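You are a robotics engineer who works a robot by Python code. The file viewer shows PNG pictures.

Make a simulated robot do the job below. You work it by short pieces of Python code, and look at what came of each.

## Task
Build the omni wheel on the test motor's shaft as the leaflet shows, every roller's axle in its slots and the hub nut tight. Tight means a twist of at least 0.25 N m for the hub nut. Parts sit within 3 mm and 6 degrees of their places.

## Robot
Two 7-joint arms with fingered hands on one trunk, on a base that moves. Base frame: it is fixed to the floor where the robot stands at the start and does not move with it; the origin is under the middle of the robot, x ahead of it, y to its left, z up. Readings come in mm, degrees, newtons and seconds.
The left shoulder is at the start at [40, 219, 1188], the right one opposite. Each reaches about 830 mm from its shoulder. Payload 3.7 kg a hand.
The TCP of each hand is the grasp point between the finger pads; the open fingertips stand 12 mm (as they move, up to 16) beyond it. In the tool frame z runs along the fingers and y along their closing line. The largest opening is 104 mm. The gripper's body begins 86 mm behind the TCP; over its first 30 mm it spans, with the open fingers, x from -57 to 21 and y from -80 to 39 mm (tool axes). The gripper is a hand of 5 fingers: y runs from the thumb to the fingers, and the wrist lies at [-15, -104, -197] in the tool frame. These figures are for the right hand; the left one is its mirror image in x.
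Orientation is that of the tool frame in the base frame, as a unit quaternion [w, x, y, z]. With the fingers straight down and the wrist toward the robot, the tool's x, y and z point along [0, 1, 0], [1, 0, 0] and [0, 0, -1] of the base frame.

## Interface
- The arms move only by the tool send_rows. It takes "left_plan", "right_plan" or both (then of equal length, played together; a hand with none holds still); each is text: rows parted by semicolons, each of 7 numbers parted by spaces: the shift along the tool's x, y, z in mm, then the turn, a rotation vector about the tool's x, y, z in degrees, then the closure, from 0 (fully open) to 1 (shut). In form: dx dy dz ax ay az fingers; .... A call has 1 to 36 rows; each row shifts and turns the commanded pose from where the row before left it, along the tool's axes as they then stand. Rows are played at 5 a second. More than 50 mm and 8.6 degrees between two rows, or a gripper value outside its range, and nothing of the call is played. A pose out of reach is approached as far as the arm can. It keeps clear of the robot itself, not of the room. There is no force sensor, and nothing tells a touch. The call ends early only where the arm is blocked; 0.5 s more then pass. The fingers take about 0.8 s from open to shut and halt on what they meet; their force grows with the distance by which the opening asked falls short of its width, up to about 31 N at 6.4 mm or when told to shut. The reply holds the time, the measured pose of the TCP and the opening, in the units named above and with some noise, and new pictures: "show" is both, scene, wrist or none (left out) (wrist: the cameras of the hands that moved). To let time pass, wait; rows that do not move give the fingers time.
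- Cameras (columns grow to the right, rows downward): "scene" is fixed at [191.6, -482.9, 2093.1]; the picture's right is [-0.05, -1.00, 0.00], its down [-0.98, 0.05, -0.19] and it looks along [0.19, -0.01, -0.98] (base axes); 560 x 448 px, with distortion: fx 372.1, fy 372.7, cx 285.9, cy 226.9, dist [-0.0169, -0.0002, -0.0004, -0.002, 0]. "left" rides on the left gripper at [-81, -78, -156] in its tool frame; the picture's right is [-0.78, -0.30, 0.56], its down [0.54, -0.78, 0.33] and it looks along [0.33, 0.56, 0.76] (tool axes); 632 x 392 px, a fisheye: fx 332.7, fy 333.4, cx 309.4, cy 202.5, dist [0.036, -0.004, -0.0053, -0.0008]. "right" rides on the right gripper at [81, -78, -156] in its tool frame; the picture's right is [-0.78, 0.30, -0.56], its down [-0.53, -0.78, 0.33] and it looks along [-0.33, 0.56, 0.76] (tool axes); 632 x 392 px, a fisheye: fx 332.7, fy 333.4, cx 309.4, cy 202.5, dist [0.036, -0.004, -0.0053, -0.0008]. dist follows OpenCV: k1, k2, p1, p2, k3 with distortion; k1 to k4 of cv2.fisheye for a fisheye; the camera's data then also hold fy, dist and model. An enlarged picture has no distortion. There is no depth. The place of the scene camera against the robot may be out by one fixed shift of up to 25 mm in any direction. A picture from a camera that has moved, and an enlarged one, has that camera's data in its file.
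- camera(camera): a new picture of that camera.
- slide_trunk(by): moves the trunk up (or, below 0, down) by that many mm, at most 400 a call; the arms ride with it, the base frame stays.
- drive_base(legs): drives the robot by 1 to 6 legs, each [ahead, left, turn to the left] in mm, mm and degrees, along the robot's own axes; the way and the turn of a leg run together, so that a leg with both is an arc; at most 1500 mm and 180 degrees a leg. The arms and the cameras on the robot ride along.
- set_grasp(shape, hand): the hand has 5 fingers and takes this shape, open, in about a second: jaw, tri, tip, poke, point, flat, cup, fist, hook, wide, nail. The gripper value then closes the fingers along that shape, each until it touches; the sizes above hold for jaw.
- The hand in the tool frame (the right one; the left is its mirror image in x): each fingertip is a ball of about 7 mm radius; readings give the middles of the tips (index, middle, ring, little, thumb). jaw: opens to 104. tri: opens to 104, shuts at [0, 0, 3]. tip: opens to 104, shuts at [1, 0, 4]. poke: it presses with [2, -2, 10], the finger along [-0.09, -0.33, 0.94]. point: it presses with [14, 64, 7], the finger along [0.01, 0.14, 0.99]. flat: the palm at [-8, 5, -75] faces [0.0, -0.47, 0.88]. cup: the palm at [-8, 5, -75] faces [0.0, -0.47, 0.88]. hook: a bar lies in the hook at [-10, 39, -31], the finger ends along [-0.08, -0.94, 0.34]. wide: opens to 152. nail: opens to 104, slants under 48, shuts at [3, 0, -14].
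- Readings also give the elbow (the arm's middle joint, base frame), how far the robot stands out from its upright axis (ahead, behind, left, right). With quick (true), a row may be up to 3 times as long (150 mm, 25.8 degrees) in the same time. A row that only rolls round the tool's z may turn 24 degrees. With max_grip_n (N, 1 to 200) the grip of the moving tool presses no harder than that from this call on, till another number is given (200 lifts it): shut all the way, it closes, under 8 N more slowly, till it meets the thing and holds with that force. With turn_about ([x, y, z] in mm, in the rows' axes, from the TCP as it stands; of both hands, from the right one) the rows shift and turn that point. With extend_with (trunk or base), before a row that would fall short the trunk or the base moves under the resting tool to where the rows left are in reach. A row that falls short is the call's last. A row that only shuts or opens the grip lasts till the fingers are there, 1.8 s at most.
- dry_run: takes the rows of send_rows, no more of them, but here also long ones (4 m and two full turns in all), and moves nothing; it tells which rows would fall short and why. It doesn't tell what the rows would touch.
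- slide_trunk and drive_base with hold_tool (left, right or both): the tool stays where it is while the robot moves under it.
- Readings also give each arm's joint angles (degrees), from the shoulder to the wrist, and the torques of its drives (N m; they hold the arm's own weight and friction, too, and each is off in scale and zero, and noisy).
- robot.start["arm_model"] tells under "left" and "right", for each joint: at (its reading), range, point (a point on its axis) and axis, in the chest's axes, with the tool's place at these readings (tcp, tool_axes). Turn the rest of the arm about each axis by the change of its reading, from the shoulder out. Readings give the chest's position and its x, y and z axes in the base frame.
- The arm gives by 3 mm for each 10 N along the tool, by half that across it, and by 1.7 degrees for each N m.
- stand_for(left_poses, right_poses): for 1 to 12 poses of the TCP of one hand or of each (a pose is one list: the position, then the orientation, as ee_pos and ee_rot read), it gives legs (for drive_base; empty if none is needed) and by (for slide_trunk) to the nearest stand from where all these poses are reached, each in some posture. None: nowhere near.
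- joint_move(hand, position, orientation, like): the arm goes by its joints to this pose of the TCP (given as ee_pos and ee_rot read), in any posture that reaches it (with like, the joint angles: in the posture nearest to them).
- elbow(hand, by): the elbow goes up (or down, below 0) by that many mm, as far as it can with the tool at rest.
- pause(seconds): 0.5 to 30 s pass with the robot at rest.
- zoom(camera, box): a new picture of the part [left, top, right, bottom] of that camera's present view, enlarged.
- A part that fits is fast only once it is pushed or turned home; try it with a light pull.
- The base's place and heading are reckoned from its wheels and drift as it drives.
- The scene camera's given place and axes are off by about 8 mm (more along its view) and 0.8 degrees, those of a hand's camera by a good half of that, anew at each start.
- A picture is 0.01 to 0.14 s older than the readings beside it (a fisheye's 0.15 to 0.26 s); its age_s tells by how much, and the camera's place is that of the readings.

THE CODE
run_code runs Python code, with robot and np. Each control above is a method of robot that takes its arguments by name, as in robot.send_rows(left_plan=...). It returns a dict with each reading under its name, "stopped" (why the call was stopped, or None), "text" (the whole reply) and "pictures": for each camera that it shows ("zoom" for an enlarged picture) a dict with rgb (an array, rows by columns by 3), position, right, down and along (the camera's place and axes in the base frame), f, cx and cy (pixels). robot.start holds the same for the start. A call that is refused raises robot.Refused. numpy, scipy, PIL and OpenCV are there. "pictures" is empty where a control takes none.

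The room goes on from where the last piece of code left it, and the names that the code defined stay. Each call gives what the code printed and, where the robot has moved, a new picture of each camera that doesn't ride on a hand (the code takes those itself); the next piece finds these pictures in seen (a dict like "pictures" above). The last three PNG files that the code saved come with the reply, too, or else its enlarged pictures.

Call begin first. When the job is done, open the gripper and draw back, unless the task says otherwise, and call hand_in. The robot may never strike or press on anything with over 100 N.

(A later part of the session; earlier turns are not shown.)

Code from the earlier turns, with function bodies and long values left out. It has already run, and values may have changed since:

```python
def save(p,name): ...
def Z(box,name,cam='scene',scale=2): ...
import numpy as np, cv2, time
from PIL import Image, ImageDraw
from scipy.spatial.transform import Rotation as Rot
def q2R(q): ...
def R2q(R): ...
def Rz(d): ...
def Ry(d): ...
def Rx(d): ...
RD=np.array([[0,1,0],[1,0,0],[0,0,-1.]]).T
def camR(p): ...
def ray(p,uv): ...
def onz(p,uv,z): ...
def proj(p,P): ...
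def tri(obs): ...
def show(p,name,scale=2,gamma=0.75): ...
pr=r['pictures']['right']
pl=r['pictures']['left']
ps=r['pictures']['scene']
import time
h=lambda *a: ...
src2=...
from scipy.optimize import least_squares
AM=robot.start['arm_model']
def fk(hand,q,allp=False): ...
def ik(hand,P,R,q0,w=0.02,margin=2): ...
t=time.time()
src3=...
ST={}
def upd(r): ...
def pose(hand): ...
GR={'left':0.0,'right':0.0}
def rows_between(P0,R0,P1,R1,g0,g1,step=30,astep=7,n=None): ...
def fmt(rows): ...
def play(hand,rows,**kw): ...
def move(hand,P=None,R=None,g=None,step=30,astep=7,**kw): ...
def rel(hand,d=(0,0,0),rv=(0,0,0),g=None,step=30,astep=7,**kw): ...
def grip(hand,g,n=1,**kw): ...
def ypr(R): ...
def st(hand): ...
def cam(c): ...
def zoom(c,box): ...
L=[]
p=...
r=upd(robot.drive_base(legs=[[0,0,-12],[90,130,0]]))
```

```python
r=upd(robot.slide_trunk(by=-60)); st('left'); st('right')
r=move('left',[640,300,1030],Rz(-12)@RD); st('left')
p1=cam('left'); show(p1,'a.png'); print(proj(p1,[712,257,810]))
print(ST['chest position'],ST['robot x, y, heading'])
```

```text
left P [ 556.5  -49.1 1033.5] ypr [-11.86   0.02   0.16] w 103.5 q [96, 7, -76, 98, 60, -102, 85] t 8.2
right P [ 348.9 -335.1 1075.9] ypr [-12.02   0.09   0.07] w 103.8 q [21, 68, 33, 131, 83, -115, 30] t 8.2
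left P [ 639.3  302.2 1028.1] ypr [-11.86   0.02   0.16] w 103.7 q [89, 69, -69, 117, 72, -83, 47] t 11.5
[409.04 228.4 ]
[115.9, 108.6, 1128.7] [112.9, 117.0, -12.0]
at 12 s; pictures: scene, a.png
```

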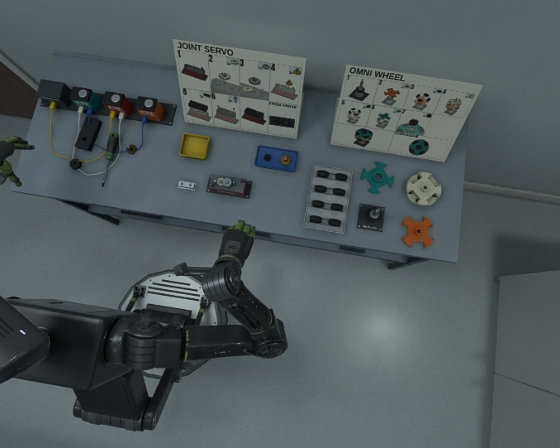

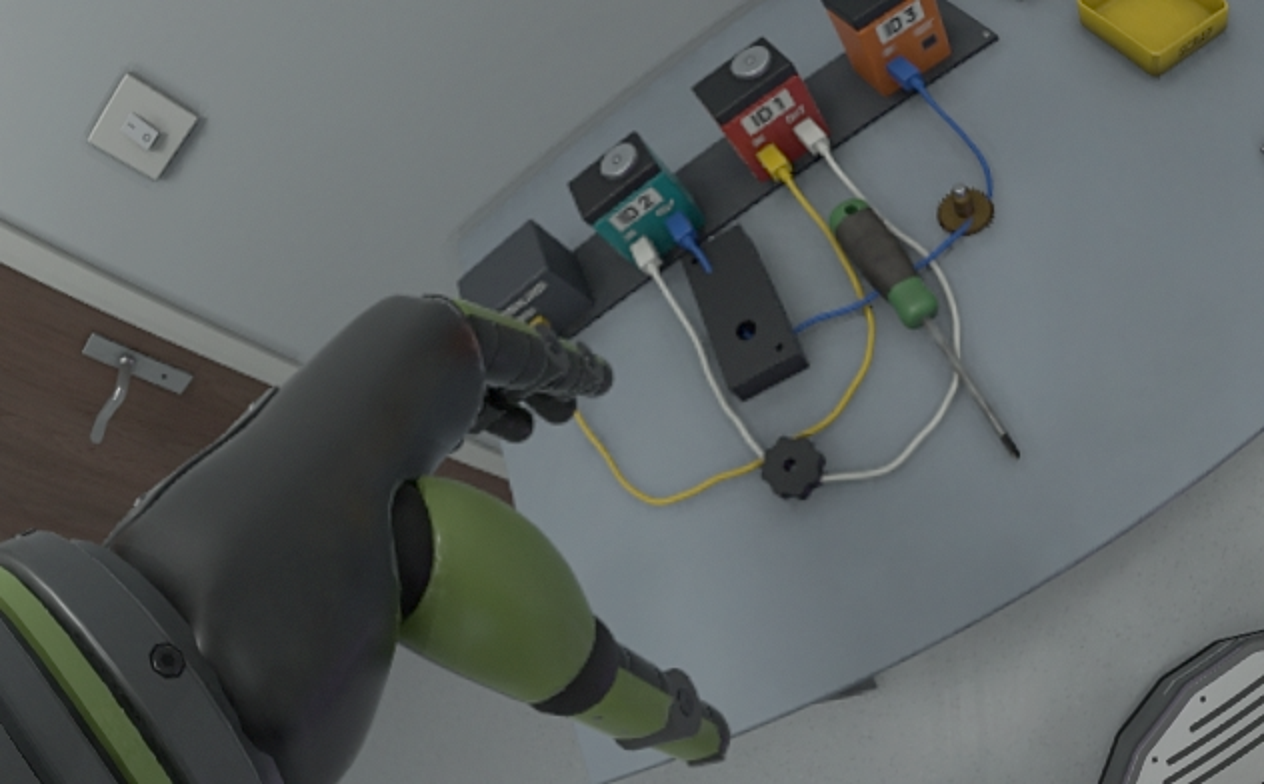

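```python
def zat(c,P,w=110,p=None):
    p=cam(c) if p is None else p
    u=proj(p,P); H,W=p['rgb'].shape[:2]; hh=w*H/W
    x0=np.clip(u[0]-w/2,0,W-w); y0=np.clip(u[1]-hh/2,0,H-hh)
    return zoom(c,[x0,y0,x0+w,y0+hh])
N0=onz(p1,h(789,466),815); print(N0)
z1=zat('left',N0); show(z1,'a.png',1.5); print({k:v for k,v in z1.items() if k!='rgb'},z1['rgb'].shape); print({k:v for k,v in p1.items() if k!='rgb'})
move('left',[690,330,930],Rz(-12)@RD); st('left')
z2=zat('left',N0); show(z2,'b.png',1.5)
move('left',[700,260,930],Rz(-70)@RD); st('left')
z3=zat('left',N0); show(z3,'c.png',1.5)
```

```text
[718.79 273.6  815.  ]
{'position': array([ 548.2,  236.5, 1182.5]), 'right': array([-0.45, -0.7 , -0.56]), 'down': array([-0.65,  0.68, -0.33]), 'along': array([ 0.61,  0.21, -0.76]), 'f': 1759.5, 'cx': -159.0, 'cy': 145.7, 'age_s': 0.212} (632, 632, 3)
{'position': array([ 548.2,  236.5, 1182.5]), 'right': array([-0.45, -0.7 , -0.56]), 'down': array([-0.65,  0.68, -0.33]), 'along': array([ 0.61,  0.21, -0.76]), 'f': 332.7, 'cx': 309.4, 'cy': 202.5, 'fy': 333.4, 'dist': array([ 0.04, -0.  , -0.01, -0.  ]), 'model': 'fisheye', 'age_s': 0.212}
left P [690.  326.9 928.2] ypr [-11.86   0.16  -0.02] w 103.7 q [77, 69, -74, 108, 63, -66, 42] t 12.9
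left P [698.9 260.  933.5] ypr [-70.66  -0.25   0.07] w 103.7 q [77, 56, -70, 84, 103, -67, -36] t 15.2
at 15 s; pictures: scene, a.png, b.png, c.png
```

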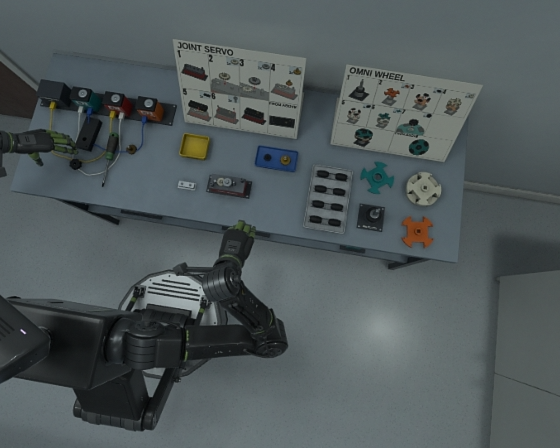

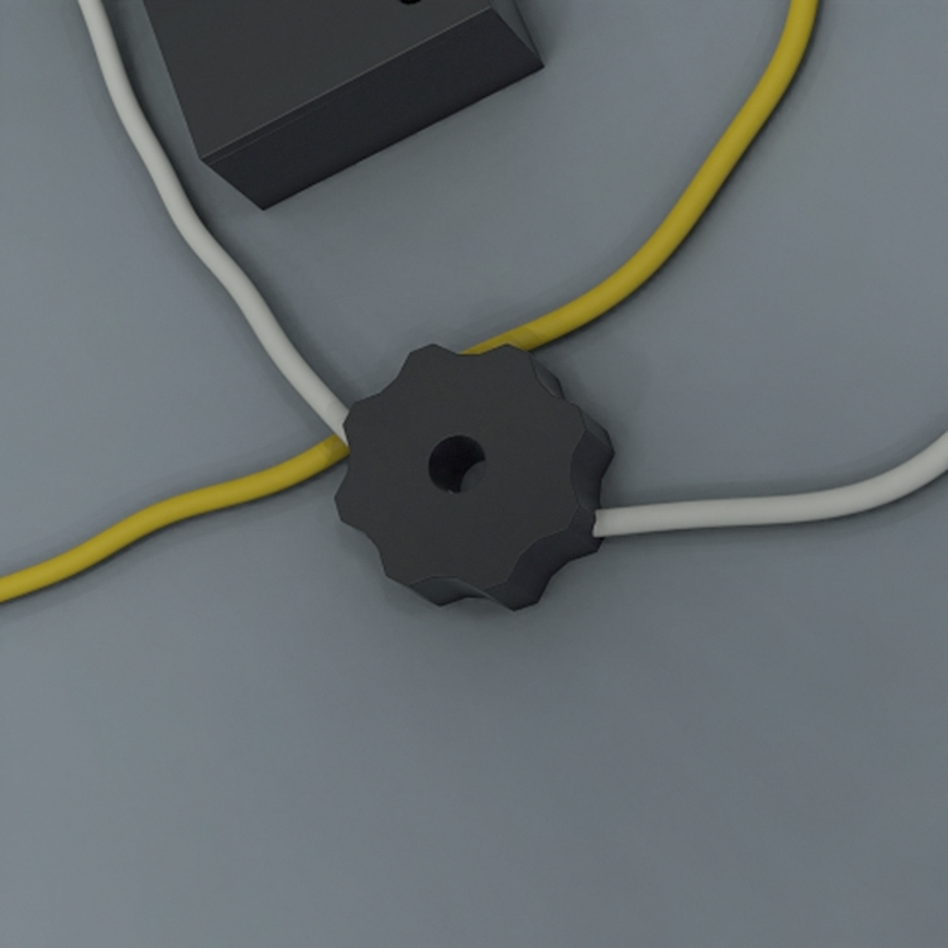

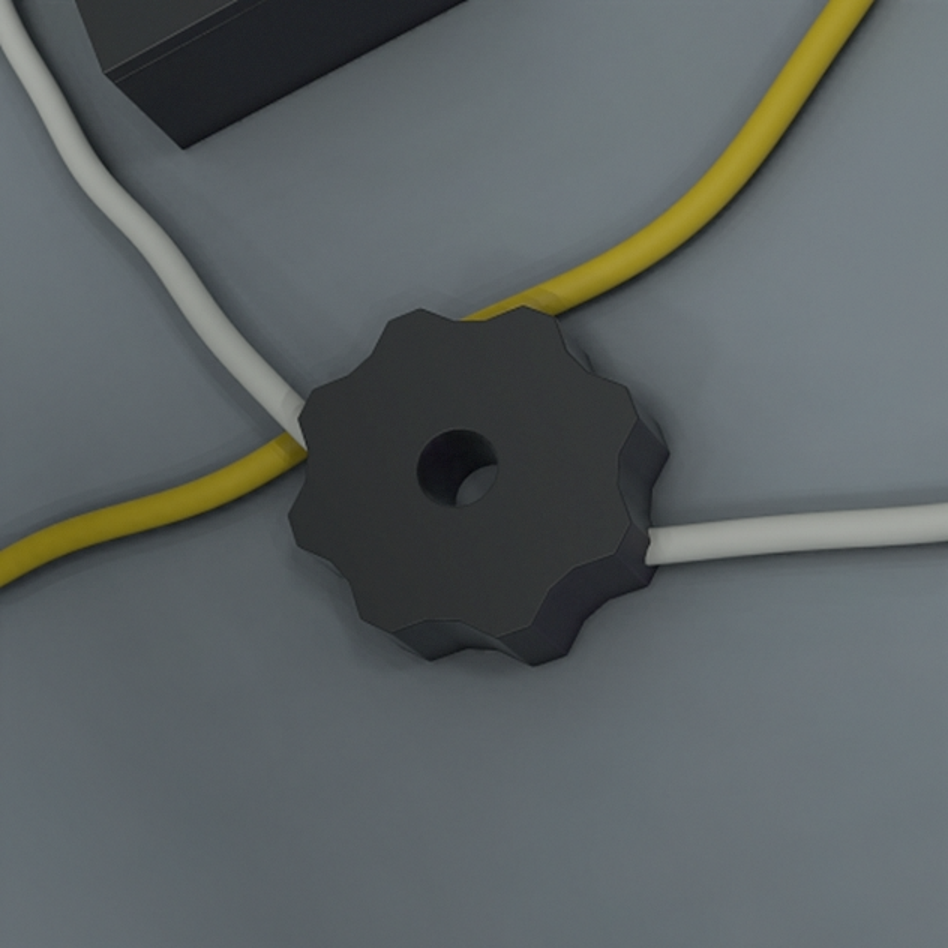

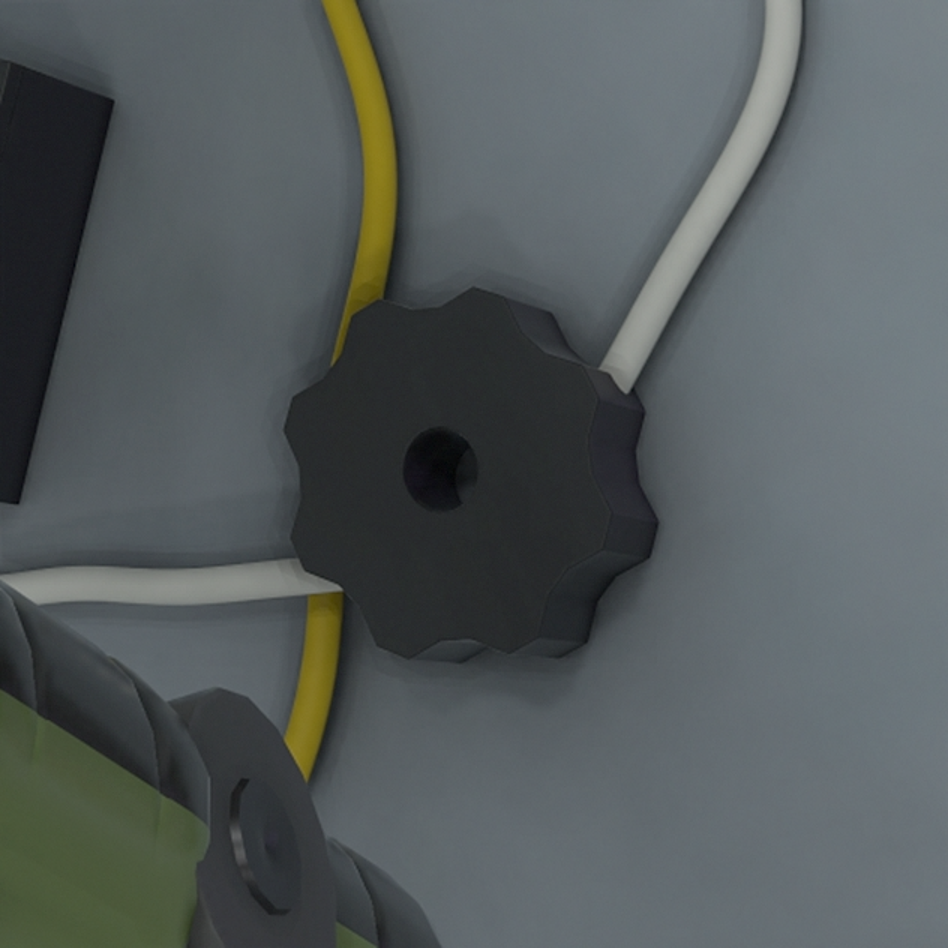

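```python
k=lambda *a,s=1.5: (np.array(a,float)+.5)/s-.5
print(tri([(z1,k(457,463.5)),(z2,k(457,468)),(z3,k(440.5,469))]))
print(tri([(z1,k(457,463.5)),(z2,k(457,468))]))
# lobe corner top and bottom
print('top',tri([(z1,k(507,580)),(z2,k(527,628)),(z3,k(611,512))]))
print('bot',tri([(z1,k(538,602)),(z2,k(567,655)),(z3,k(658,521))]))
print('box bottom corner',tri([(z1,k(264,209)),(z2,k(184,149)),(z3,k(19,503))]))
zt=tri([(z1,k(457,463.5)),(z2,k(457,468)),(z3,k(440.5,469))])[0]
for uv in [(420,309),(525,306),(628,390),(527,628),(288,517),(312,391),(417,470),(497,468)]:
    P=onz(z2,k(*uv),zt[2]); d=P-onz(z2,k(457,468),zt[2]); print(P,np.linalg.norm(d),np.degrees(np.arctan2(d[1],d[0])))
```

```text
(array([724.21, 273.8 , 802.75]), array([0.51, 0.95, 1.35]))
(array([719.01, 273.07, 812.61]), array([0.14, 0.14]))
top (array([705.03, 279.77, 802.34]), array([0.36, 0.93, 1.29]))
bot (array([705.  , 279.67, 788.19]), array([0.48, 1.05, 1.39]))
box bottom corner (array([789.58, 271.79, 788.9 ]), array([0.65, 0.85, 1.45]))
[741.13 264.02 802.75] 20.22071496837215 -27.76388214198434
[732.6  255.39 802.75] 20.33918621915837 -62.60261934096757
[716.92 254.06 802.75] 20.389547049641553 -108.06496093250124
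[703.88 279.73 802.75] 20.35354788366424 161.9983406889685
[732.5  291.56 802.75] 20.34571916398753 62.91650782743851
[742.57 279.66 802.75] 20.30176300839178 17.82541611839733
[726.26 276.89 802.75] 4.584617745166836 48.78499719120081
[720.09 270.21 802.75] 4.514762964137221 -134.20109421297246
at 15 s; pictures: none, as the robot has not moved
```

```python
print(tri([(pr,h(883,109)),(ps,h(612,116))]), tri([(pr,h(683,288)),(ps,h(595,277))]), tri([(pr,h(422,34)),(ps,h(370,245)),(pl,h(716,186))]))
print(tri([(pr,h(953,199)),(ps,h(694,130))]))
T=Rz(-12)  # table axes
def tb(P): return T.T@np.array(P,float)
for uv,z in [((370,245),795),((595,277),795),((346,79),1040),((612,116),1040),((661,288),795),((889,324),795),((694,130),1040),((965,170),1040)]:
    P=onz(ps,h(*uv),z); print(P,tb(P))
p=cam('left'); P,R=pose('left'); print(R.T@(p['position']-P)); print((R.T@camR(p)).T.round(4).tolist())
```

```text
(array([ 921.75, -575.14, 1067.17]), array([6.76, 6.76])) (array([ 777.24, -547.51,  804.3 ]), array([8.08, 8.08])) (array([ 858.2 , -132.38,  805.21]), array([4.48, 5.83, 5.62]))
(array([ 893.32, -699.98, 1067.  ]), array([7.59, 7.59]))
[ 861.65 -135.61  795.  ] [871.01  46.5  795.  ]
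[ 776.45 -554.61  795.  ] [ 874.79 -381.05  795.  ]
[1025.04 -161.61 1040.  ] [1036.24   55.04 1040.  ]
[ 937.27 -583.62 1040.  ] [1038.13 -376.   1040.  ]
[ 748.73 -676.04  795.  ] [ 872.93 -505.6   795.  ]
[  658.3  -1093.12   795.  ] [ 871.18 -932.36  795.  ]
[ 906.52 -711.71 1040.  ] [1034.69 -507.68 1040.  ]
[  818.43 -1133.29  1040.  ] [1036.17 -938.37 1040.  ]
[ -80.49  -76.84 -154.13]
[[-0.7775, -0.2949, 0.5554], [0.5328, -0.7782, 0.3326], [0.3341, 0.5546, 0.7621]]
at 15 s; pictures: none, as the robot has not moved
```

```python
r=upd(robot.pause(seconds=0.5)); p=cam('left'); P,R=pose('left'); print(R.T@(p['position']-P))
CT={'left':np.array([-81,-78,-156.]),'right':np.array([81,-78,-156.])}
def orth(M):
    U,_,V=np.linalg.svd(M); return U@V
CR={'left':orth(R.T@camR(p))}
P,R=pose('right'); p=cam('right'); CR['right']=orth(R.T@camR(p)); print(R.T@(p['position']-P),CR['right'].T)
def RT(yaw,pitch=0,roll=0): return Rot.from_euler('ZYX',[yaw,pitch,roll],degrees=True).as_matrix()@RD
def lookpose(hand,X,R,d,uv):
    pp=dict(position=np.zeros(3),right=(R@CR[hand])[:,0],down=(R@CR[hand])[:,1],along=(R@CR[hand])[:,2],f=332.7,fy=333.4,cx=309.4,cy=202.5,dist=[0.036,-0.004,-0.0053,-0.0008])
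    c=np.array(X)-ray(pp,uv)[0]*d
    return c-R@CT[hand]
def reach(hand,P,R,q0=None):
    C=np.array(ST['chest position']); A=np.array(ST['chest axes']).T
    return ik(hand,A.T@(np.array(P)-C),A.T@R,np.array(ST[hand+'_joint angles'] if q0 is None else q0,float))
N0=np.array([724,274,803.])
cands=[((-70,0,0),330,(480,120)),((-100,0,0),320,(400,200)),((-70,-25,0),320,(400,100)),((-40,-25,0),320,(480,280)),((-12,-25,0),320,(380,200)),((-12,0,25),320,(430,200)),((-12,0,-25),330,(400,130)),((20,0,0),320,(420,200)),((-12,0,0),330,(560,200)),((-12,15,0),330,(330,90))]
for a,d,uv in cands:
    R=RT(*a); P=lookpose('left',N0,R,d,uv); print(a,P,tb(P),reach('left',P,R))
```

```text
[ -80.5   -76.89 -153.95]
[  81.57  -78.09 -156.78] [[-0.78  0.3  -0.56]
 [-0.53 -0.78  0.33]
 [-0.33  0.56  0.76]]
(-70, 0, 0) [836.11 409.95 922.42] [732.61 574.83 922.42] (array([ 87.44,  32.89, -66.76,   7.57, 104.52, -82.06, -85.5 ]), np.float64(22.935704354502946))
(-100, 0, 0) [781.24 334.52 928.78] [694.62 489.64 928.78] (array([  87.98,   26.02,  -61.26,    7.68,   97.76,  -99.67, -103.31]), np.float64(9.950379675523365))
(-70, -25, 0) [763.56 454.98 821.6 ] [652.27 603.79 821.6 ] (array([  65.19,   43.33,  -41.91,    7.56,  118.56,  -87.66, -106.08]), np.float64(10.653204565794876))
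(-40, -25, 0) [737.7  357.11 959.32] [647.33 502.69 959.32] (array([ 67.03,  77.75, -69.04,  94.11, 108.  , -29.41, -26.18]), np.float64(0.01094655053000962))
(-12, -25, 0) [612.28 328.35 878.  ] [530.63 448.47 878.  ] (array([ 51.  ,  86.02, -77.96, 134.05,   1.43, -47.97,  88.1 ]), np.float64(0.06585863120373418))
(-12, 0, 25) [670.06 292.25 954.08] [594.66 425.18 954.08] (array([ 76.24,  53.16, -70.93, 115.03,  41.75, -97.32,  44.3 ]), np.float64(0.020558557659059392))
(-12, 0, -25) [628.86 416.69 864.02] [528.48 538.33 864.02] (array([ 64.83,  90.31, -82.15, 100.95, 109.89, -33.04,   4.61]), np.float64(0.01786854201062969))
(20, 0, 0) [645.53 311.27 934.6 ] [566.7  438.68 934.6 ] (array([ 69.04,  60.92, -64.04, 119.02,  47.39, -97.44,  80.91]), np.float64(0.025889867044507905))
(-12, 0, 0) [766.88 442.26 955.7 ] [658.17 592.04 955.7 ] (array([ 79.29,  67.62, -70.17,  79.03,  77.1 , -62.58,  11.34]), np.float64(0.013534776457949685))
(-12, 15, 0) [585.01 355.37 901.76] [498.34 469.24 901.76] (array([ 72.34,  77.65, -72.08, 118.63,  72.52, -75.75,  41.79]), np.float64(0.020999997124780005))
at 16 s; pictures: scene
```

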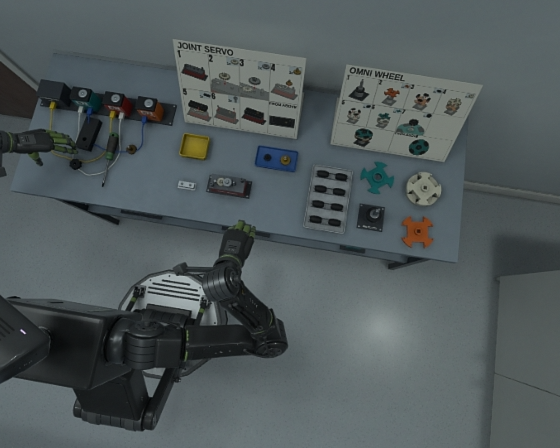

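```python
def snap(c,X,w=110):
    p=cam(c); z=zat(c,X,w,p); P,R=pose(c); z['P']=P; z['R']=R; z['full']=p
    z['off']=R.T@(z['position']-P)
    return z
VL=[]
z=snap('left',N0); VL.append(z); print(z['off'])
for a,d,uv in [((-40,-25,0),320,(480,280)),((-12,-20,0),350,(380,200)),((-12,0,25),320,(430,200)),((20,0,0),320,(420,200)),((-12,15,0),350,(330,90)),((-12,0,-22),370,(400,130)),((-12,0,0),330,(560,200))]:
    R=RT(*a); P=lookpose('left',N0,R,d,uv); r=move('left',P,R); 
    if r['stopped']: break
    upd(robot.pause(seconds=0.5))
    z=snap('left',N0); VL.append(z); print(a,'err',z['P']-P,ypr(z['R'])-a,'off',z['off'])
def montage(ims,name,cols=4,size=316):
    rows=(len(ims)+cols-1)//cols; M=Image.new('RGB',(cols*size,rows*size))
    for i,im in enumerate(ims): M.paste(im.resize((size,size),Image.LANCZOS),((i%cols)*size,(i//cols)*size))
    M.save(name)
montage([show(z,None,1) for z in VL],'a.png')
```

```text
[ -80.5   -76.89 -153.95]
(-40, -25, 0) err [-0.3   1.99 -2.12] [ 0.37 -0.11 -0.33] off [ -83.59  -77.76 -155.34]
(-12, -20, 0) err [0.8  0.41 2.15] [-0.12 -0.14  0.01] off [ -83.22  -77.47 -153.9 ]
(-12, 0, 25) err [ 0.34 -1.25 -1.68] [-0.07  0.36  0.11] off [ -82.23  -77.04 -156.06]
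(20, 0, 0) err [-0.13  0.23 -0.2 ] [ 0.11 -0.22  0.29] off [ -82.22  -78.69 -155.82]
(-12, 15, 0) err [-1.3   0.36  0.9 ] [ 0.1  -0.32 -0.22] off [ -81.13  -76.22 -154.73]
(-12, 0, -22) err [ 1.02  0.11 -0.06] [-0.27  0.15 -0.24] off [ -82.26  -76.8  -153.8 ]
(-12, 0, 0) err [-0.98 -1.16 -0.1 ] [-0.02  0.25  0.06] off [ -82.3   -76.78 -155.15]
at 31 s; pictures: scene, a.png
```

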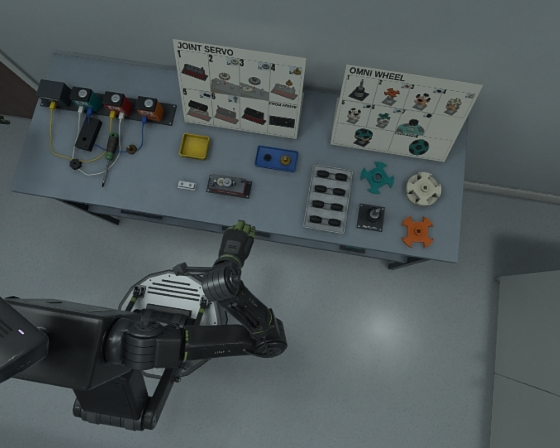

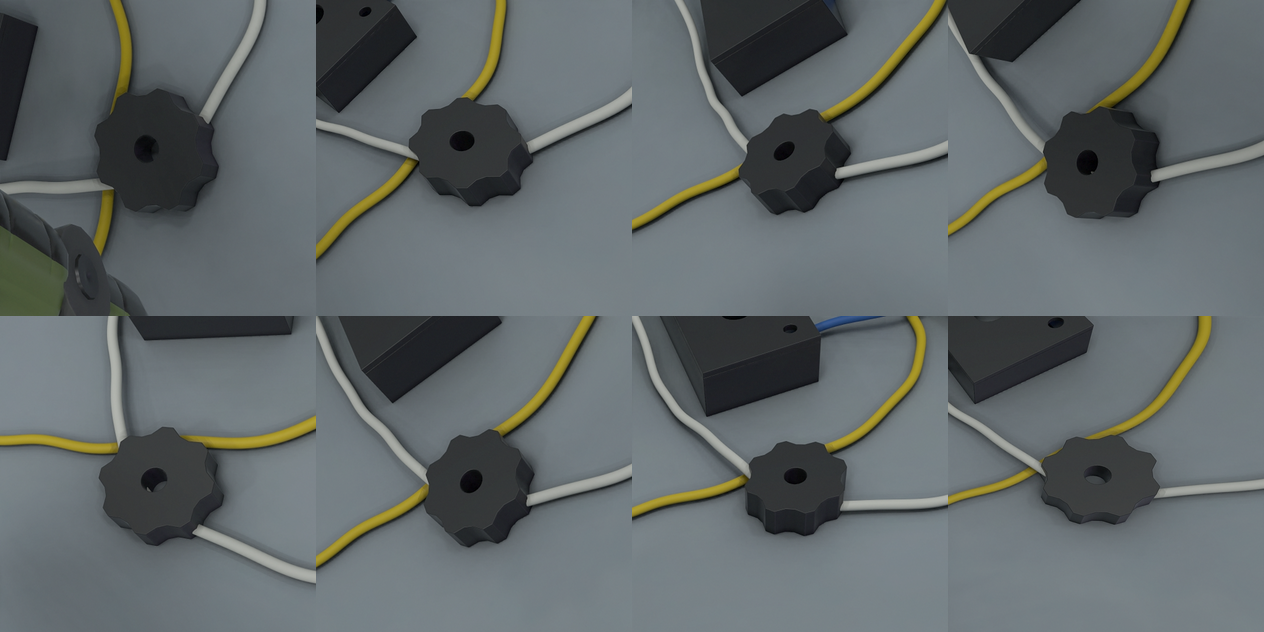

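```python
from scipy.ndimage import map_coordinates, gaussian_filter
def gray(p,s=0.8):
    if '_g' not in p: p['_g']=gaussian_filter(np.asarray(p['rgb']).astype(float),(s,s,0))
    return p['_g']
def samp(img,uv):
    return np.stack([map_coordinates(img[...,c],[uv[...,1],uv[...,0]],order=1,mode='nearest') for c in range(img.shape[2])],-1)
def circ_search(p,C,r,rng=4,step=0.2,pol=1,n=48):
    # brute-force search of a horizontal circle centre (dark inside if pol=1)
    th=np.linspace(0,2*np.pi,n,endpoint=False); e=np.c_[np.cos(th),np.sin(th),0*th]
    g=np.arange(-rng,rng+1e-6,step); D=np.array([[a,b,0] for a in g for b in g])
    img=gray(p)
    def S(rr): return samp(img,proj(p,(C+D[:,None]+rr*e[None]).reshape(-1,3))).mean(-1).reshape(len(D),n)
    d=pol*(S(r+.25)-S(r-.25)); sc=np.tanh(d/6).mean(1); i=np.argmax(sc)
    return C+D[i],sc[i]
obs=[]
for z in VL:
    C,s=circ_search(z,N0,4.5,8,0.3); C,s=circ_search(z,C,4.5,0.5,0.05); uv=proj(z,C); obs.append((z,uv)); print(C,s,uv)
obs+= [(z1,k(457,463.5)),(z2,k(457,468))]
def corr(p,x):
    q=dict(p); Rc=camR(p); Rn=Rc@Rot.from_rotvec(np.radians(x[3:6])).as_matrix()
    q['position']=np.array(p['position'])+Rc@x[:3]; q['right'],q['down'],q['along']=Rn.T
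    return q
def ba(obs):
    def f(x):
        out=[]
        for p,uv in obs:
            q=corr(p,x); out+=list(np.cross(x[6:9]-q['position'],ray(q,uv)[0])/0.3)
        return np.r_[out,x[:3]/3,x[3:6]/0.35]
    s=least_squares(f,np.r_[np.zeros(6),N0]); print(s.x,np.sqrt(np.diag(np.linalg.inv(s.jac.T@s.jac)))); print(np.linalg.norm(s.fun[:-6].reshape(-1,3),axis=1)*.3); return s.x
xa=ba(obs)
ob2=[]
for z,uv in obs[:8]:
    q=dict(z); q['position']=z['P']+z['R']@CT['left']; q['right'],q['down'],q['along']=(z['R']@CR['left']).T; ob2.append((q,uv))
    print(np.degrees(Rot.from_matrix(camR(q).T@orth(camR(z))).as_rotvec()))
xb=ba(ob2)
```

```text
[725.4  273.35 803.  ] 0.844071631554513 [291.89 297.28]
[723.55 270.2  803.  ] 0.9980986449396815 [291.43 281.42]
[727.4 272.4 803. ] 0.9929897008609837 [303.89 301.61]
[726.25 277.7  803.  ] 0.9457746163809473 [277.05 323.85]
[721.15 272.65 803.  ] 0.7132208472297504 [308.27 328.83]
[723.7 274.1 803. ] 0.9980704697110251 [310.01 330.28]
[722.05 268.1  803.  ] 0.9954373868404046 [326.38 319.65]
[720.1 271.  803. ] 0.6773508708990351 [298.08 318.79]
[ -1.33  -3.85  -1.53   0.1    0.03   0.05 721.77 270.63 812.83] [0.88 0.89 0.47 0.13 0.15 0.09 0.28 0.32 0.42]
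[0.12 1.43 0.49 1.5  0.35 0.98 1.26 0.52 1.18 0.77]
[-0.  0.  0.]
[ 0.02 -0.11  0.07]
[-0.1   0.05  0.08]
[ 0.16 -0.12 -0.22]
[ 0.15 -0.11 -0.12]
[ 0.1  -0.01  0.05]
[0.01 0.05 0.02]
[ 0.06 -0.06 -0.02]
[ -1.54  -3.29  -1.16   0.23   0.16  -0.16 720.62 271.6  814.08] [1.2  1.25 0.56 0.19 0.22 0.11 0.29 0.33 0.43]
[0.45 0.56 1.28 0.25 1.08 0.72 0.39 0.45]
at 31 s; pictures: none, as the robot has not moved
```

```python
XC={'left':xa[:6].copy()}
move('left',[700,290,950],RT(-12)); 
FT={}
ims=[]
for shp in ['tri','tip','nail','jaw']:
    upd(robot.set_grasp(shape=shp,hand='left')); GR['left']=0
    print(shp)
    for g in [0,0.3,0.45,0.55,0.65,0.75,0.85,1.0]:
        r=grip('left',g); FT[shp,g]=(r['left_width'],np.array(r['left_fingertips'])); print(g,r['left_width'],r['left_fingertips'])
        if g==0.75: ims.append(show(zoom('left',[150,130,410,390]),None,1))
    grip('left',0)
montage(ims,'a.png',2,560)
```

```text
tri
0 101.8 [[-8.4, 58.1, 2.9], [8.9, 59.5, 3.5], [25.2, -7.6, -54.9], [35.0, -9.1, -60.4], [-0.3, -59.9, 2.4]]
0.3 72.7 [[-8.8, 43.0, 4.0], [9.0, 44.4, 3.8], [25.2, -7.6, -54.9], [35.8, -7.5, -62.0], [0.5, -43.1, 3.2]]
0.45 55.9 [[-8.2, 36.3, 4.2], [9.0, 36.4, 3.3], [25.2, -7.6, -54.9], [37.7, -7.8, -62.3], [-0.2, -36.7, 3.7]]
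0.55 41.6 [[-7.7, 28.6, 3.5], [9.5, 27.8, 3.2], [25.0, -7.2, -55.7], [35.7, -8.1, -61.7], [0.1, -25.4, 3.2]]
0.65 34.7 [[-9.4, 25.0, 4.0], [9.4, 24.7, 4.3], [24.5, -6.8, -55.1], [37.2, -7.5, -61.9], [-0.2, -24.5, 3.2]]
0.75 23.0 [[-7.8, 16.8, 3.4], [8.0, 16.7, 2.7], [24.5, -6.9, -56.6], [36.8, -8.2, -63.3], [-0.6, -12.0, 1.0]]
0.85 12.8 [[-7.5, 9.6, 2.0], [8.6, 8.6, 1.6], [24.5, -7.5, -58.5], [35.4, -7.6, -64.8], [-2.0, -0.9, -2.6]]
1.0 0.0 [[-8.6, 4.2, 3.8], [8.8, 5.5, 3.0], [25.0, -7.9, -55.8], [37.3, -7.1, -62.6], [-0.5, -4.1, 3.0]]
tip
0 96.5 [[0.7, 56.3, 3.6], [9.0, -3.8, -46.2], [24.2, -7.1, -55.2], [36.0, -7.8, -61.7], [0.1, -58.6, -0.1]]
0.3 63.3 [[-0.3, 33.3, 4.8], [9.2, -3.7, -49.3], [24.7, -7.3, -57.1], [35.8, -7.9, -62.3], [0.1, -36.2, 3.1]]
0.45 55.4 [[-0.1, 36.6, 4.1], [9.5, -3.7, -47.6], [25.4, -7.6, -54.8], [35.5, -7.9, -61.0], [0.4, -36.8, 3.2]]
0.55 41.8 [[-0.2, 29.6, 5.7], [9.5, -3.7, -47.6], [25.4, -7.6, -54.8], [37.8, -8.1, -61.5], [0.3, -31.5, 2.8]]
0.65 36.0 [[0.3, 25.6, 3.8], [9.5, -3.7, -47.6], [25.4, -7.6, -54.8], [38.0, -7.8, -62.5], [-0.3, -25.9, 2.7]]
0.75 26.8 [[0.7, 19.4, 4.0], [9.5, -3.7, -47.6], [25.4, -7.6, -54.8], [35.6, -7.9, -62.5], [0.5, -19.5, 1.2]]
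0.85 14.6 [[-0.8, 10.4, 2.6], [8.8, -3.6, -48.1], [24.6, -6.7, -55.8], [35.6, -7.9, -62.5], [-1.7, -13.1, 0.8]]
1.0 0.1 [[-4.3, 0.1, 3.7], [9.7, -4.4, -49.5], [24.4, -6.5, -57.7], [35.5, -8.6, -64.1], [1.7, -4.4, 1.9]]
nail
0 104.3 [[0.2, 58.3, 2.9], [9.7, -3.6, -47.2], [25.2, -8.6, -55.1], [36.2, -8.6, -62.4], [-0.1, -59.7, 1.9]]
0.3 71.6 [[-0.1, 42.7, 4.3], [9.7, -3.6, -47.2], [24.0, -7.3, -55.0], [37.0, -8.5, -61.5], [0.3, -43.6, 2.5]]
0.45 57.0 [[-0.2, 34.3, -8.0], [9.7, -3.6, -47.2], [25.4, -6.4, -54.9], [36.0, -7.9, -60.9], [0.4, -36.0, -8.4]]
0.55 47.1 [[-1.7, 29.4, -14.3], [9.7, -3.6, -47.2], [25.4, -6.4, -54.9], [36.7, -7.3, -62.3], [-0.9, -30.7, -14.0]]
0.65 34.8 [[-2.3, 21.9, -15.3], [9.7, -3.6, -47.2], [25.1, -6.6, -56.8], [36.8, -7.4, -61.3], [-1.3, -24.4, -15.8]]
0.75 25.8 [[-2.2, 20.2, -13.5], [9.7, -3.6, -47.2], [25.2, -6.1, -55.2], [36.8, -7.4, -61.3], [-3.4, -20.6, -15.3]]
0.85 15.1 [[-3.3, 14.2, -14.3], [9.3, -4.2, -48.0], [24.9, -6.7, -56.3], [36.8, -8.3, -61.9], [-2.9, -15.6, -14.5]]
1.0 0.0 [[-4.2, 4.6, -12.6], [8.7, -4.2, -46.6], [24.9, -6.7, -56.3], [36.8, -8.3, -61.9], [-2.0, -6.8, -14.8]]
jaw
0 95.7 [[-5.1, 59.0, 2.4], [11.0, 58.3, 4.8], [26.7, 58.4, 0.8], [41.7, 54.9, -18.2], [0.3, -60.1, 2.0]]
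0.3 72.1 [[-5.7, 43.1, 4.0], [9.9, 43.9, 3.5], [26.8, 45.3, 1.0], [42.1, 45.5, -12.6], [-0.2, -42.9, 3.5]]
0.45 55.8 [[-6.1, 35.9, 3.8], [10.9, 34.9, 2.7], [27.3, 36.6, 1.2], [41.3, 38.0, -11.9], [0.3, -35.2, 3.0]]
0.55 41.3 [[-6.2, 27.5, 2.5], [11.8, 28.8, 3.2], [26.7, 31.2, 0.9], [42.0, 32.9, -12.3], [-0.7, -22.7, 2.0]]
0.65 36.9 [[-5.5, 25.4, 4.0], [10.9, 24.0, 2.8], [26.9, 25.8, 1.3], [42.3, 27.7, -13.2], [-0.4, -24.2, 2.4]]
0.75 26.1 [[-5.9, 20.2, 4.7], [11.5, 21.2, 4.1], [27.4, 19.3, 1.1], [42.7, 23.2, -12.2], [0.6, -21.4, 3.8]]
0.85 14.8 [[-5.6, 7.7, 1.9], [10.6, 10.6, 2.6], [26.5, 14.9, 1.0], [43.1, 16.1, -12.5], [-1.0, -3.0, -1.1]]
1.0 0.0 [[-7.9, 2.9, 3.9], [11.7, 2.3, 3.2], [28.4, 4.2, 0.7], [42.5, 5.1, -12.6], [0.6, -1.9, 0.8]]
at 86 s; pictures: scene, a.png
```

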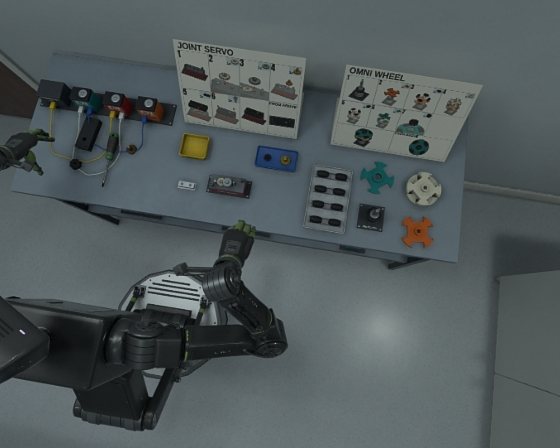

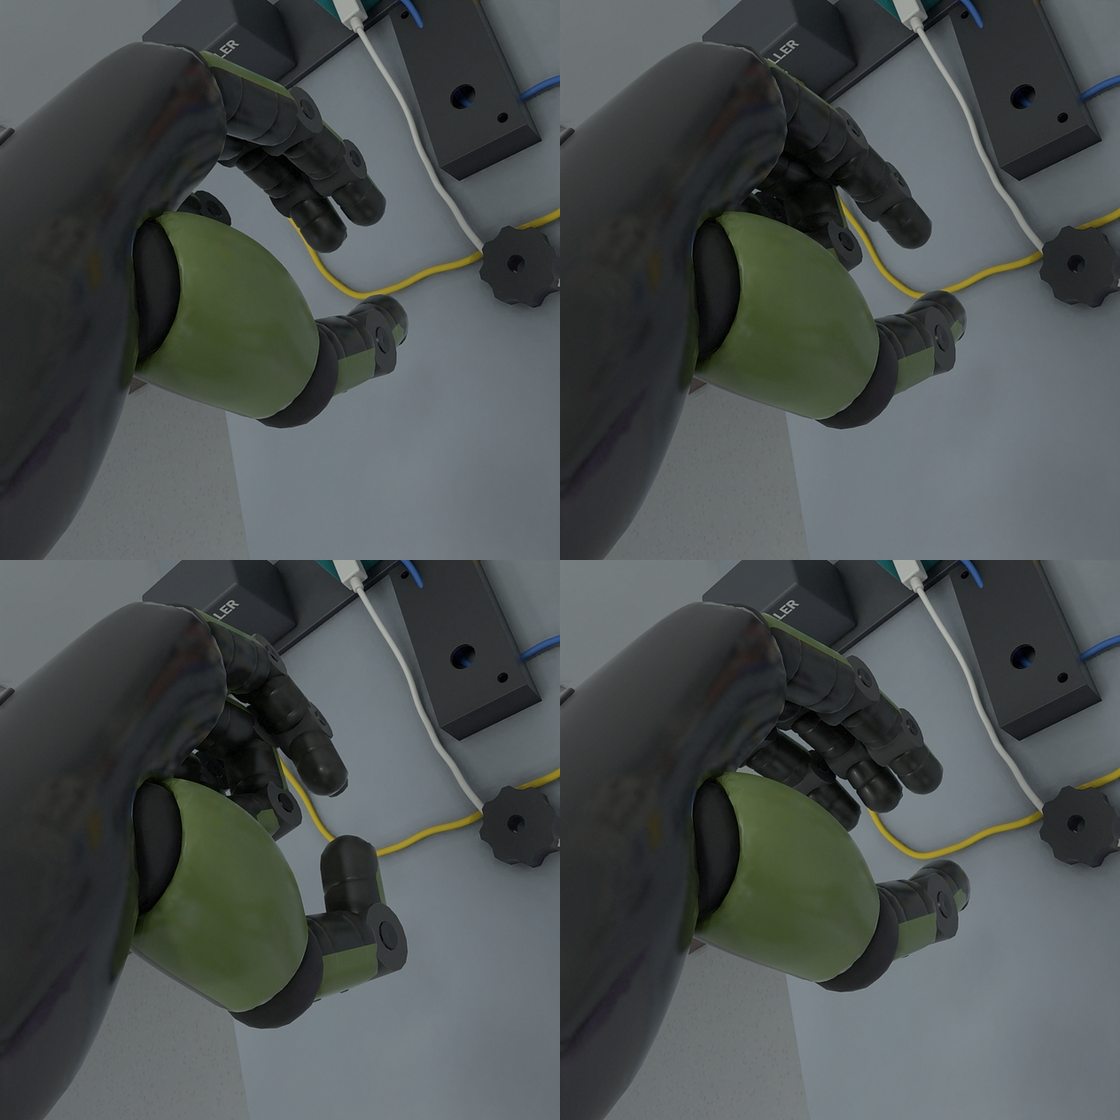

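```python
def goto(hand,P,R,tol=0.7,it=2,**kw):
    r=move(hand,P,R,**kw)
    for i in range(it):
        if r.get('stopped'): break
        P0,R0=pose(hand)
        if np.linalg.norm(P0-P)<tol: break
        r=move(hand,P,R)
    return r
upd(robot.set_grasp(shape='tri',hand='left')); GR['left']=0
N0=np.array([721.3,271,813.3])
move('left',[721.3,271,900],RT(22),g=0.42); st('left')
move('left',[721.3,271,840],RT(22)); st('left'); print(ST['left_fingertips'])
z=snap('left',N0,160); zc=corr(z,XC['left'])
def overlay(p,name,pts=(),lines=(),scale=1.5,gamma=0.75):
    im=show(p,None,scale,gamma); d=ImageDraw.Draw(im)
    for P in pts:
        u=(proj(p,P)+.5)*scale-.5; d.line([u[0]-6,u[1],u[0]+6,u[1]],fill='red'); d.line([u[0],u[1]-6,u[0],u[1]+6],fill='red')
    for L in lines:
        u=(proj(p,L)+.5)*scale-.5; d.line([tuple(a) for a in u],fill='yellow')
    if name: im.save(name)
    return im
def circ(C,r,R=np.eye(3),n=49):
    th=np.linspace(0,2*np.pi,n); return np.array(C)+(np.c_[np.cos(th),np.sin(th),0*th]*r)@R.T
P,R=pose('left')
overlay(zc,'a.png',[N0]+[P+R@np.array(t) for t in ST['left_fingertips']],[circ(N0,20)])
```

```text
left P [722.5 270.1 900.1] ypr [21.76  0.06 -0.32] w 61.7 q [68, 47, -65, 100, 40, -93, 78] t 90.3
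left P [721.1 269.8 839.3] ypr [22.02 -0.06  0.32] w 58.8 q [62, 46, -68, 97, 35, -87, 81] t 91.5
[[-8.4, 37.3, 4.4], [9.1, 37.3, 4.0], [25.1, -6.6, -54.9], [36.5, -8.0, -62.3], [0.3, -38.1, 3.9]]
at 91 s; pictures: scene, a.png
```

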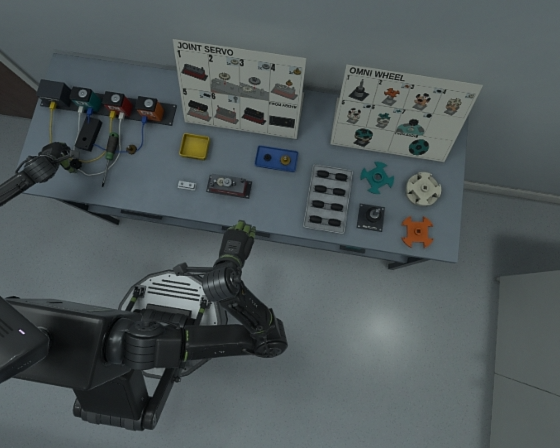

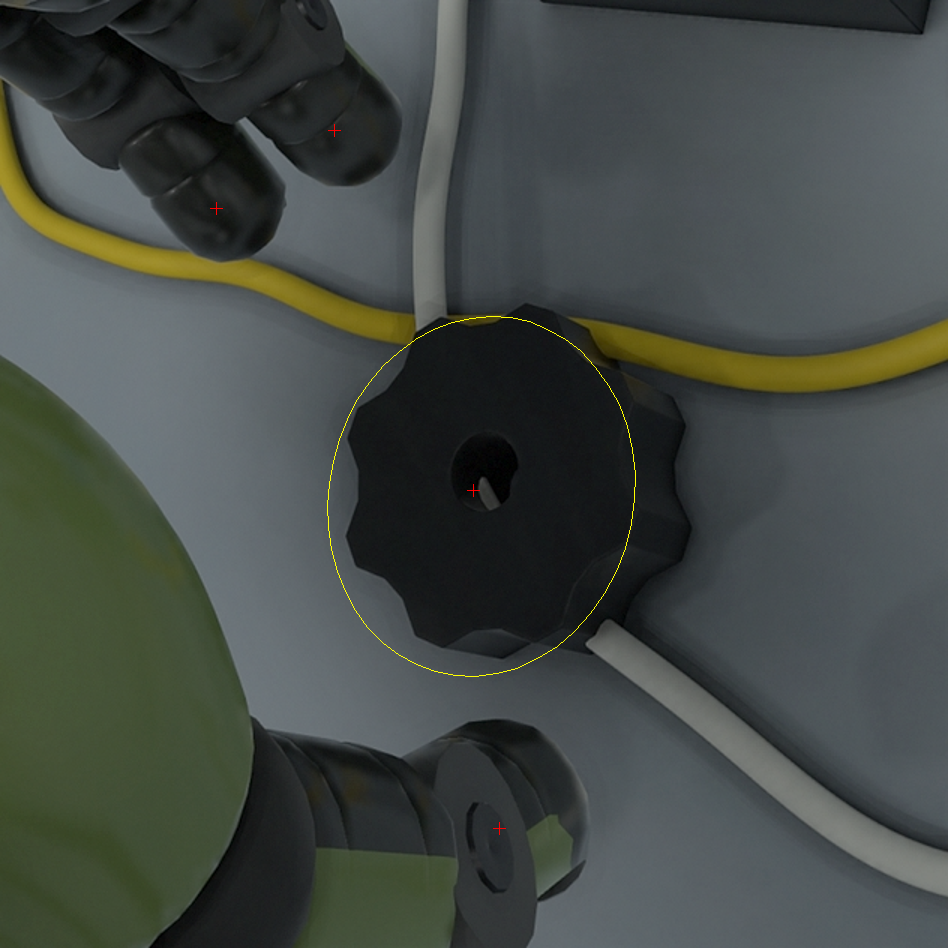

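```python
Nn=onz(zc,k(484.5,472),813.3); print(Nn)
move('left',[Nn[0],Nn[1],822],RT(22),step=10); st('left')
move('left',[Nn[0],Nn[1],813.5],RT(22),step=5); st('left')
z=snap('left',N0,160); P,R=pose('left'); overlay(corr(z,XC['left']),'a.png',[Nn]+[P+R@np.array(t) for t in ST['left_fingertips']],scale=1)
grip('left',1.0,n=4,max_grip_n=10); upd(robot.pause(seconds=0.5)); st('left'); print(ST['left_fingertips'])
z=snap('left',N0,160); show(z,'b.png',1)
rel('left',[0,0,30],step=8); st('left')
z=snap('left',pose('left')[0],160); show(z,'c.png',1)
```

```text
[723.25 269.53 813.3 ]
left P [723.6 270.1 822.1] ypr [22.17  0.1  -0.06] w 58.8 q [60, 46, -69, 96, 34, -85, 81] t 92.2
left P [721.2 270.2 813.9] ypr [22.02  0.1  -0.06] w 58.8 q [60, 46, -69, 95, 33, -84, 82] t 93.1
left P [721.3 270.3 813.9] ypr [22.02  0.1  -0.06] w 32.8 q [60, 46, -69, 95, 33, -84, 82] t 96.1
[[-8.0, 22.8, 4.3], [9.4, 23.8, 3.2], [25.0, -5.8, -64.1], [36.4, -6.5, -69.9], [-0.9, -22.6, 2.8]]
left P [722.8 269.8 843.8] ypr [22.17  0.1  -0.06] w 32.4 q [62, 46, -67, 97, 35, -87, 80] t 97.3
at 97 s; pictures: scene, a.png, b.png, c.png
```

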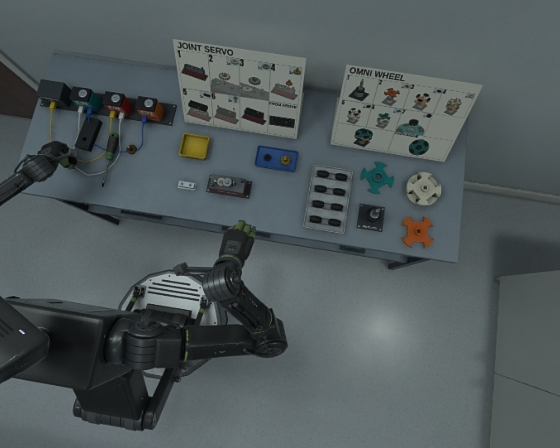

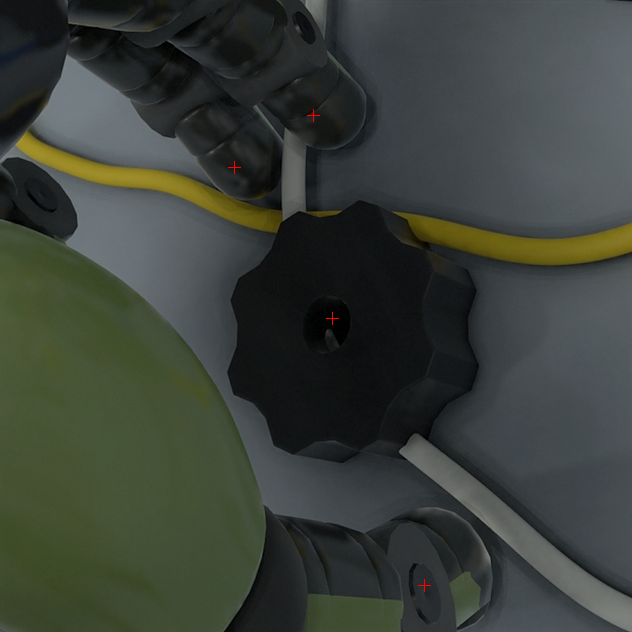

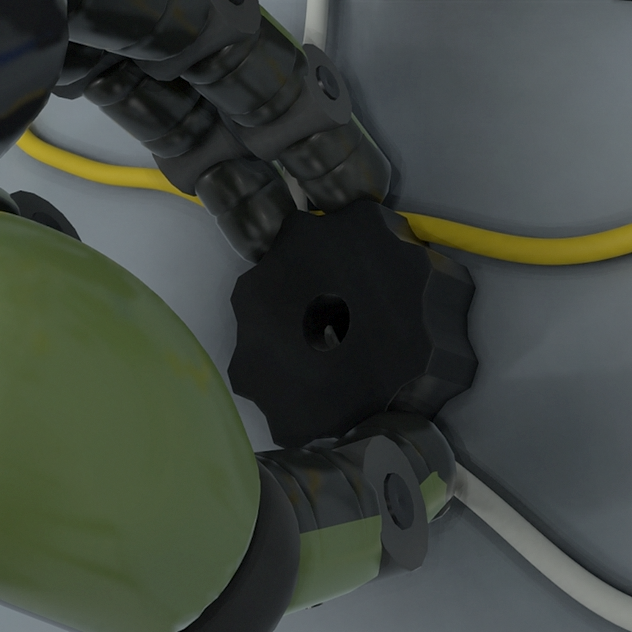

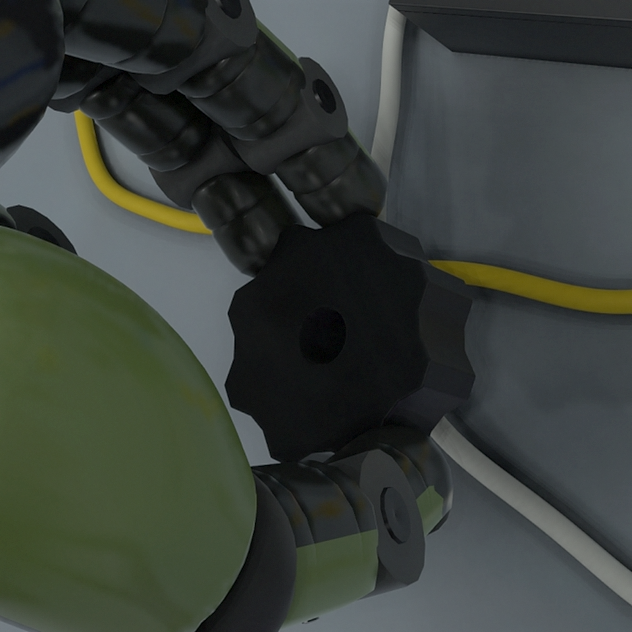

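```python
rel('left',[0,0,90],step=25)
def W(u,s,z): return T@np.array([u,s,z],float)
move('left',W(540,330,1000),RT(-12)); st('left')
print(tb(onz(ps,h(780,533),0)), tb(onz(ps,h(178,420),0)), tb(np.r_[ST['robot x, y, heading'][:2],0]))
r=upd(robot.drive_base(legs=[[0,-690,0],[38,0,0]])); print(r['robot x, y, heading'],tb(np.r_[ST['robot x, y, heading'][:2],0])); st('left'); st('right')
show(cam('left'),'a.png',1.5); show(cam('right'),'b.png',1.5)
```

```text
left P [ 598.7  210.1 1000. ] ypr [-11.77   0.32  -0.03] w 0.0 q [74, 53, -57, 126, 59, -96, 62] t 100.5
[ 558.82 -981.56    0.  ] [606.27 775.09   0.  ] [ 86.11 137.92   0.  ]
[9.5, -581.4, -11.9] [ 130.17 -566.72    0.  ]
left P [ 492.  -485.5  999.7] ypr [-11.93   0.25   0.06] w 0.0 q [74, 53, -57, 126, 59, -96, 62] t 105.7
right P [  240.4 -1028.7  1073.4] ypr [-12.18   0.25   0.05] w 103.5 q [19, 67, 34, 132, 82, -115, 29] t 105.7
at 106 s; pictures: scene, a.png, b.png
```

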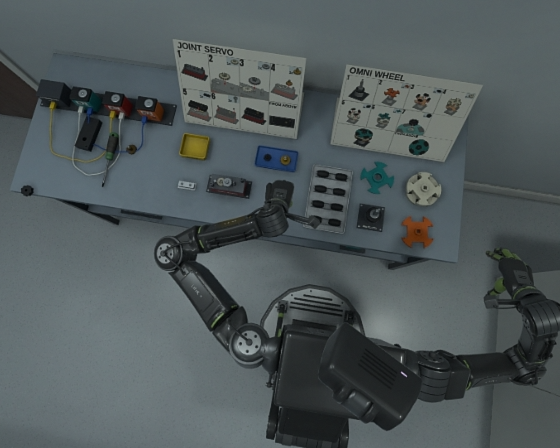

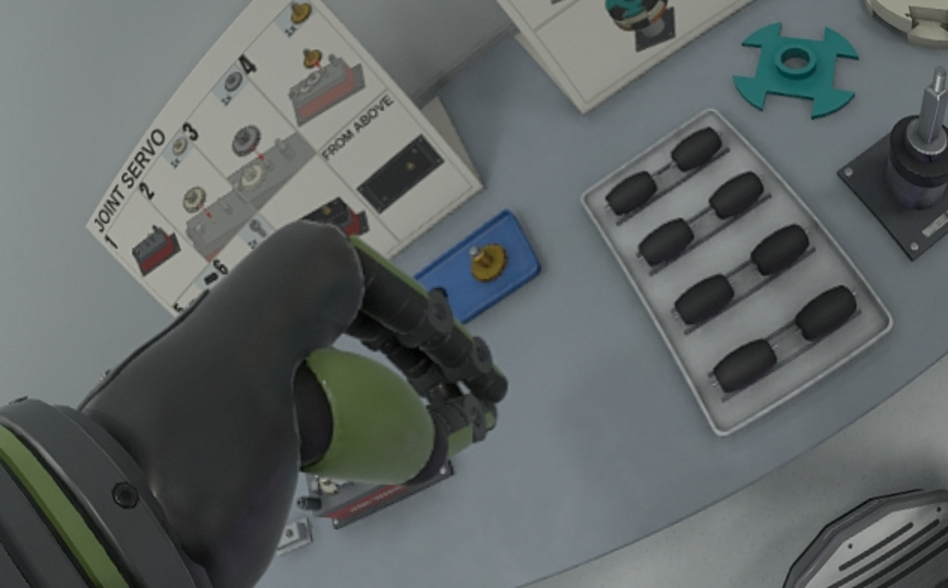

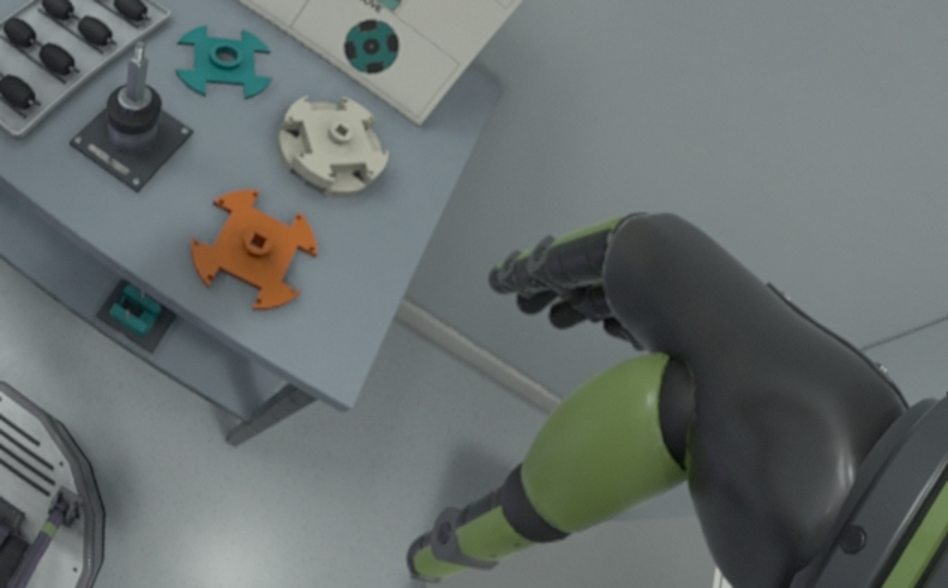

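```python
z=zoom('scene',[0,165,70,221]); show(z,'a.png',1.5)
z=zoom('scene',[0,70,190,220]); show(z,'b.png',2)
z=zoom('scene',[400,200,560,448]); show(z,'c.png',1.5)
```

```text
at 106 s; pictures: a.png, b.png, c.png
```

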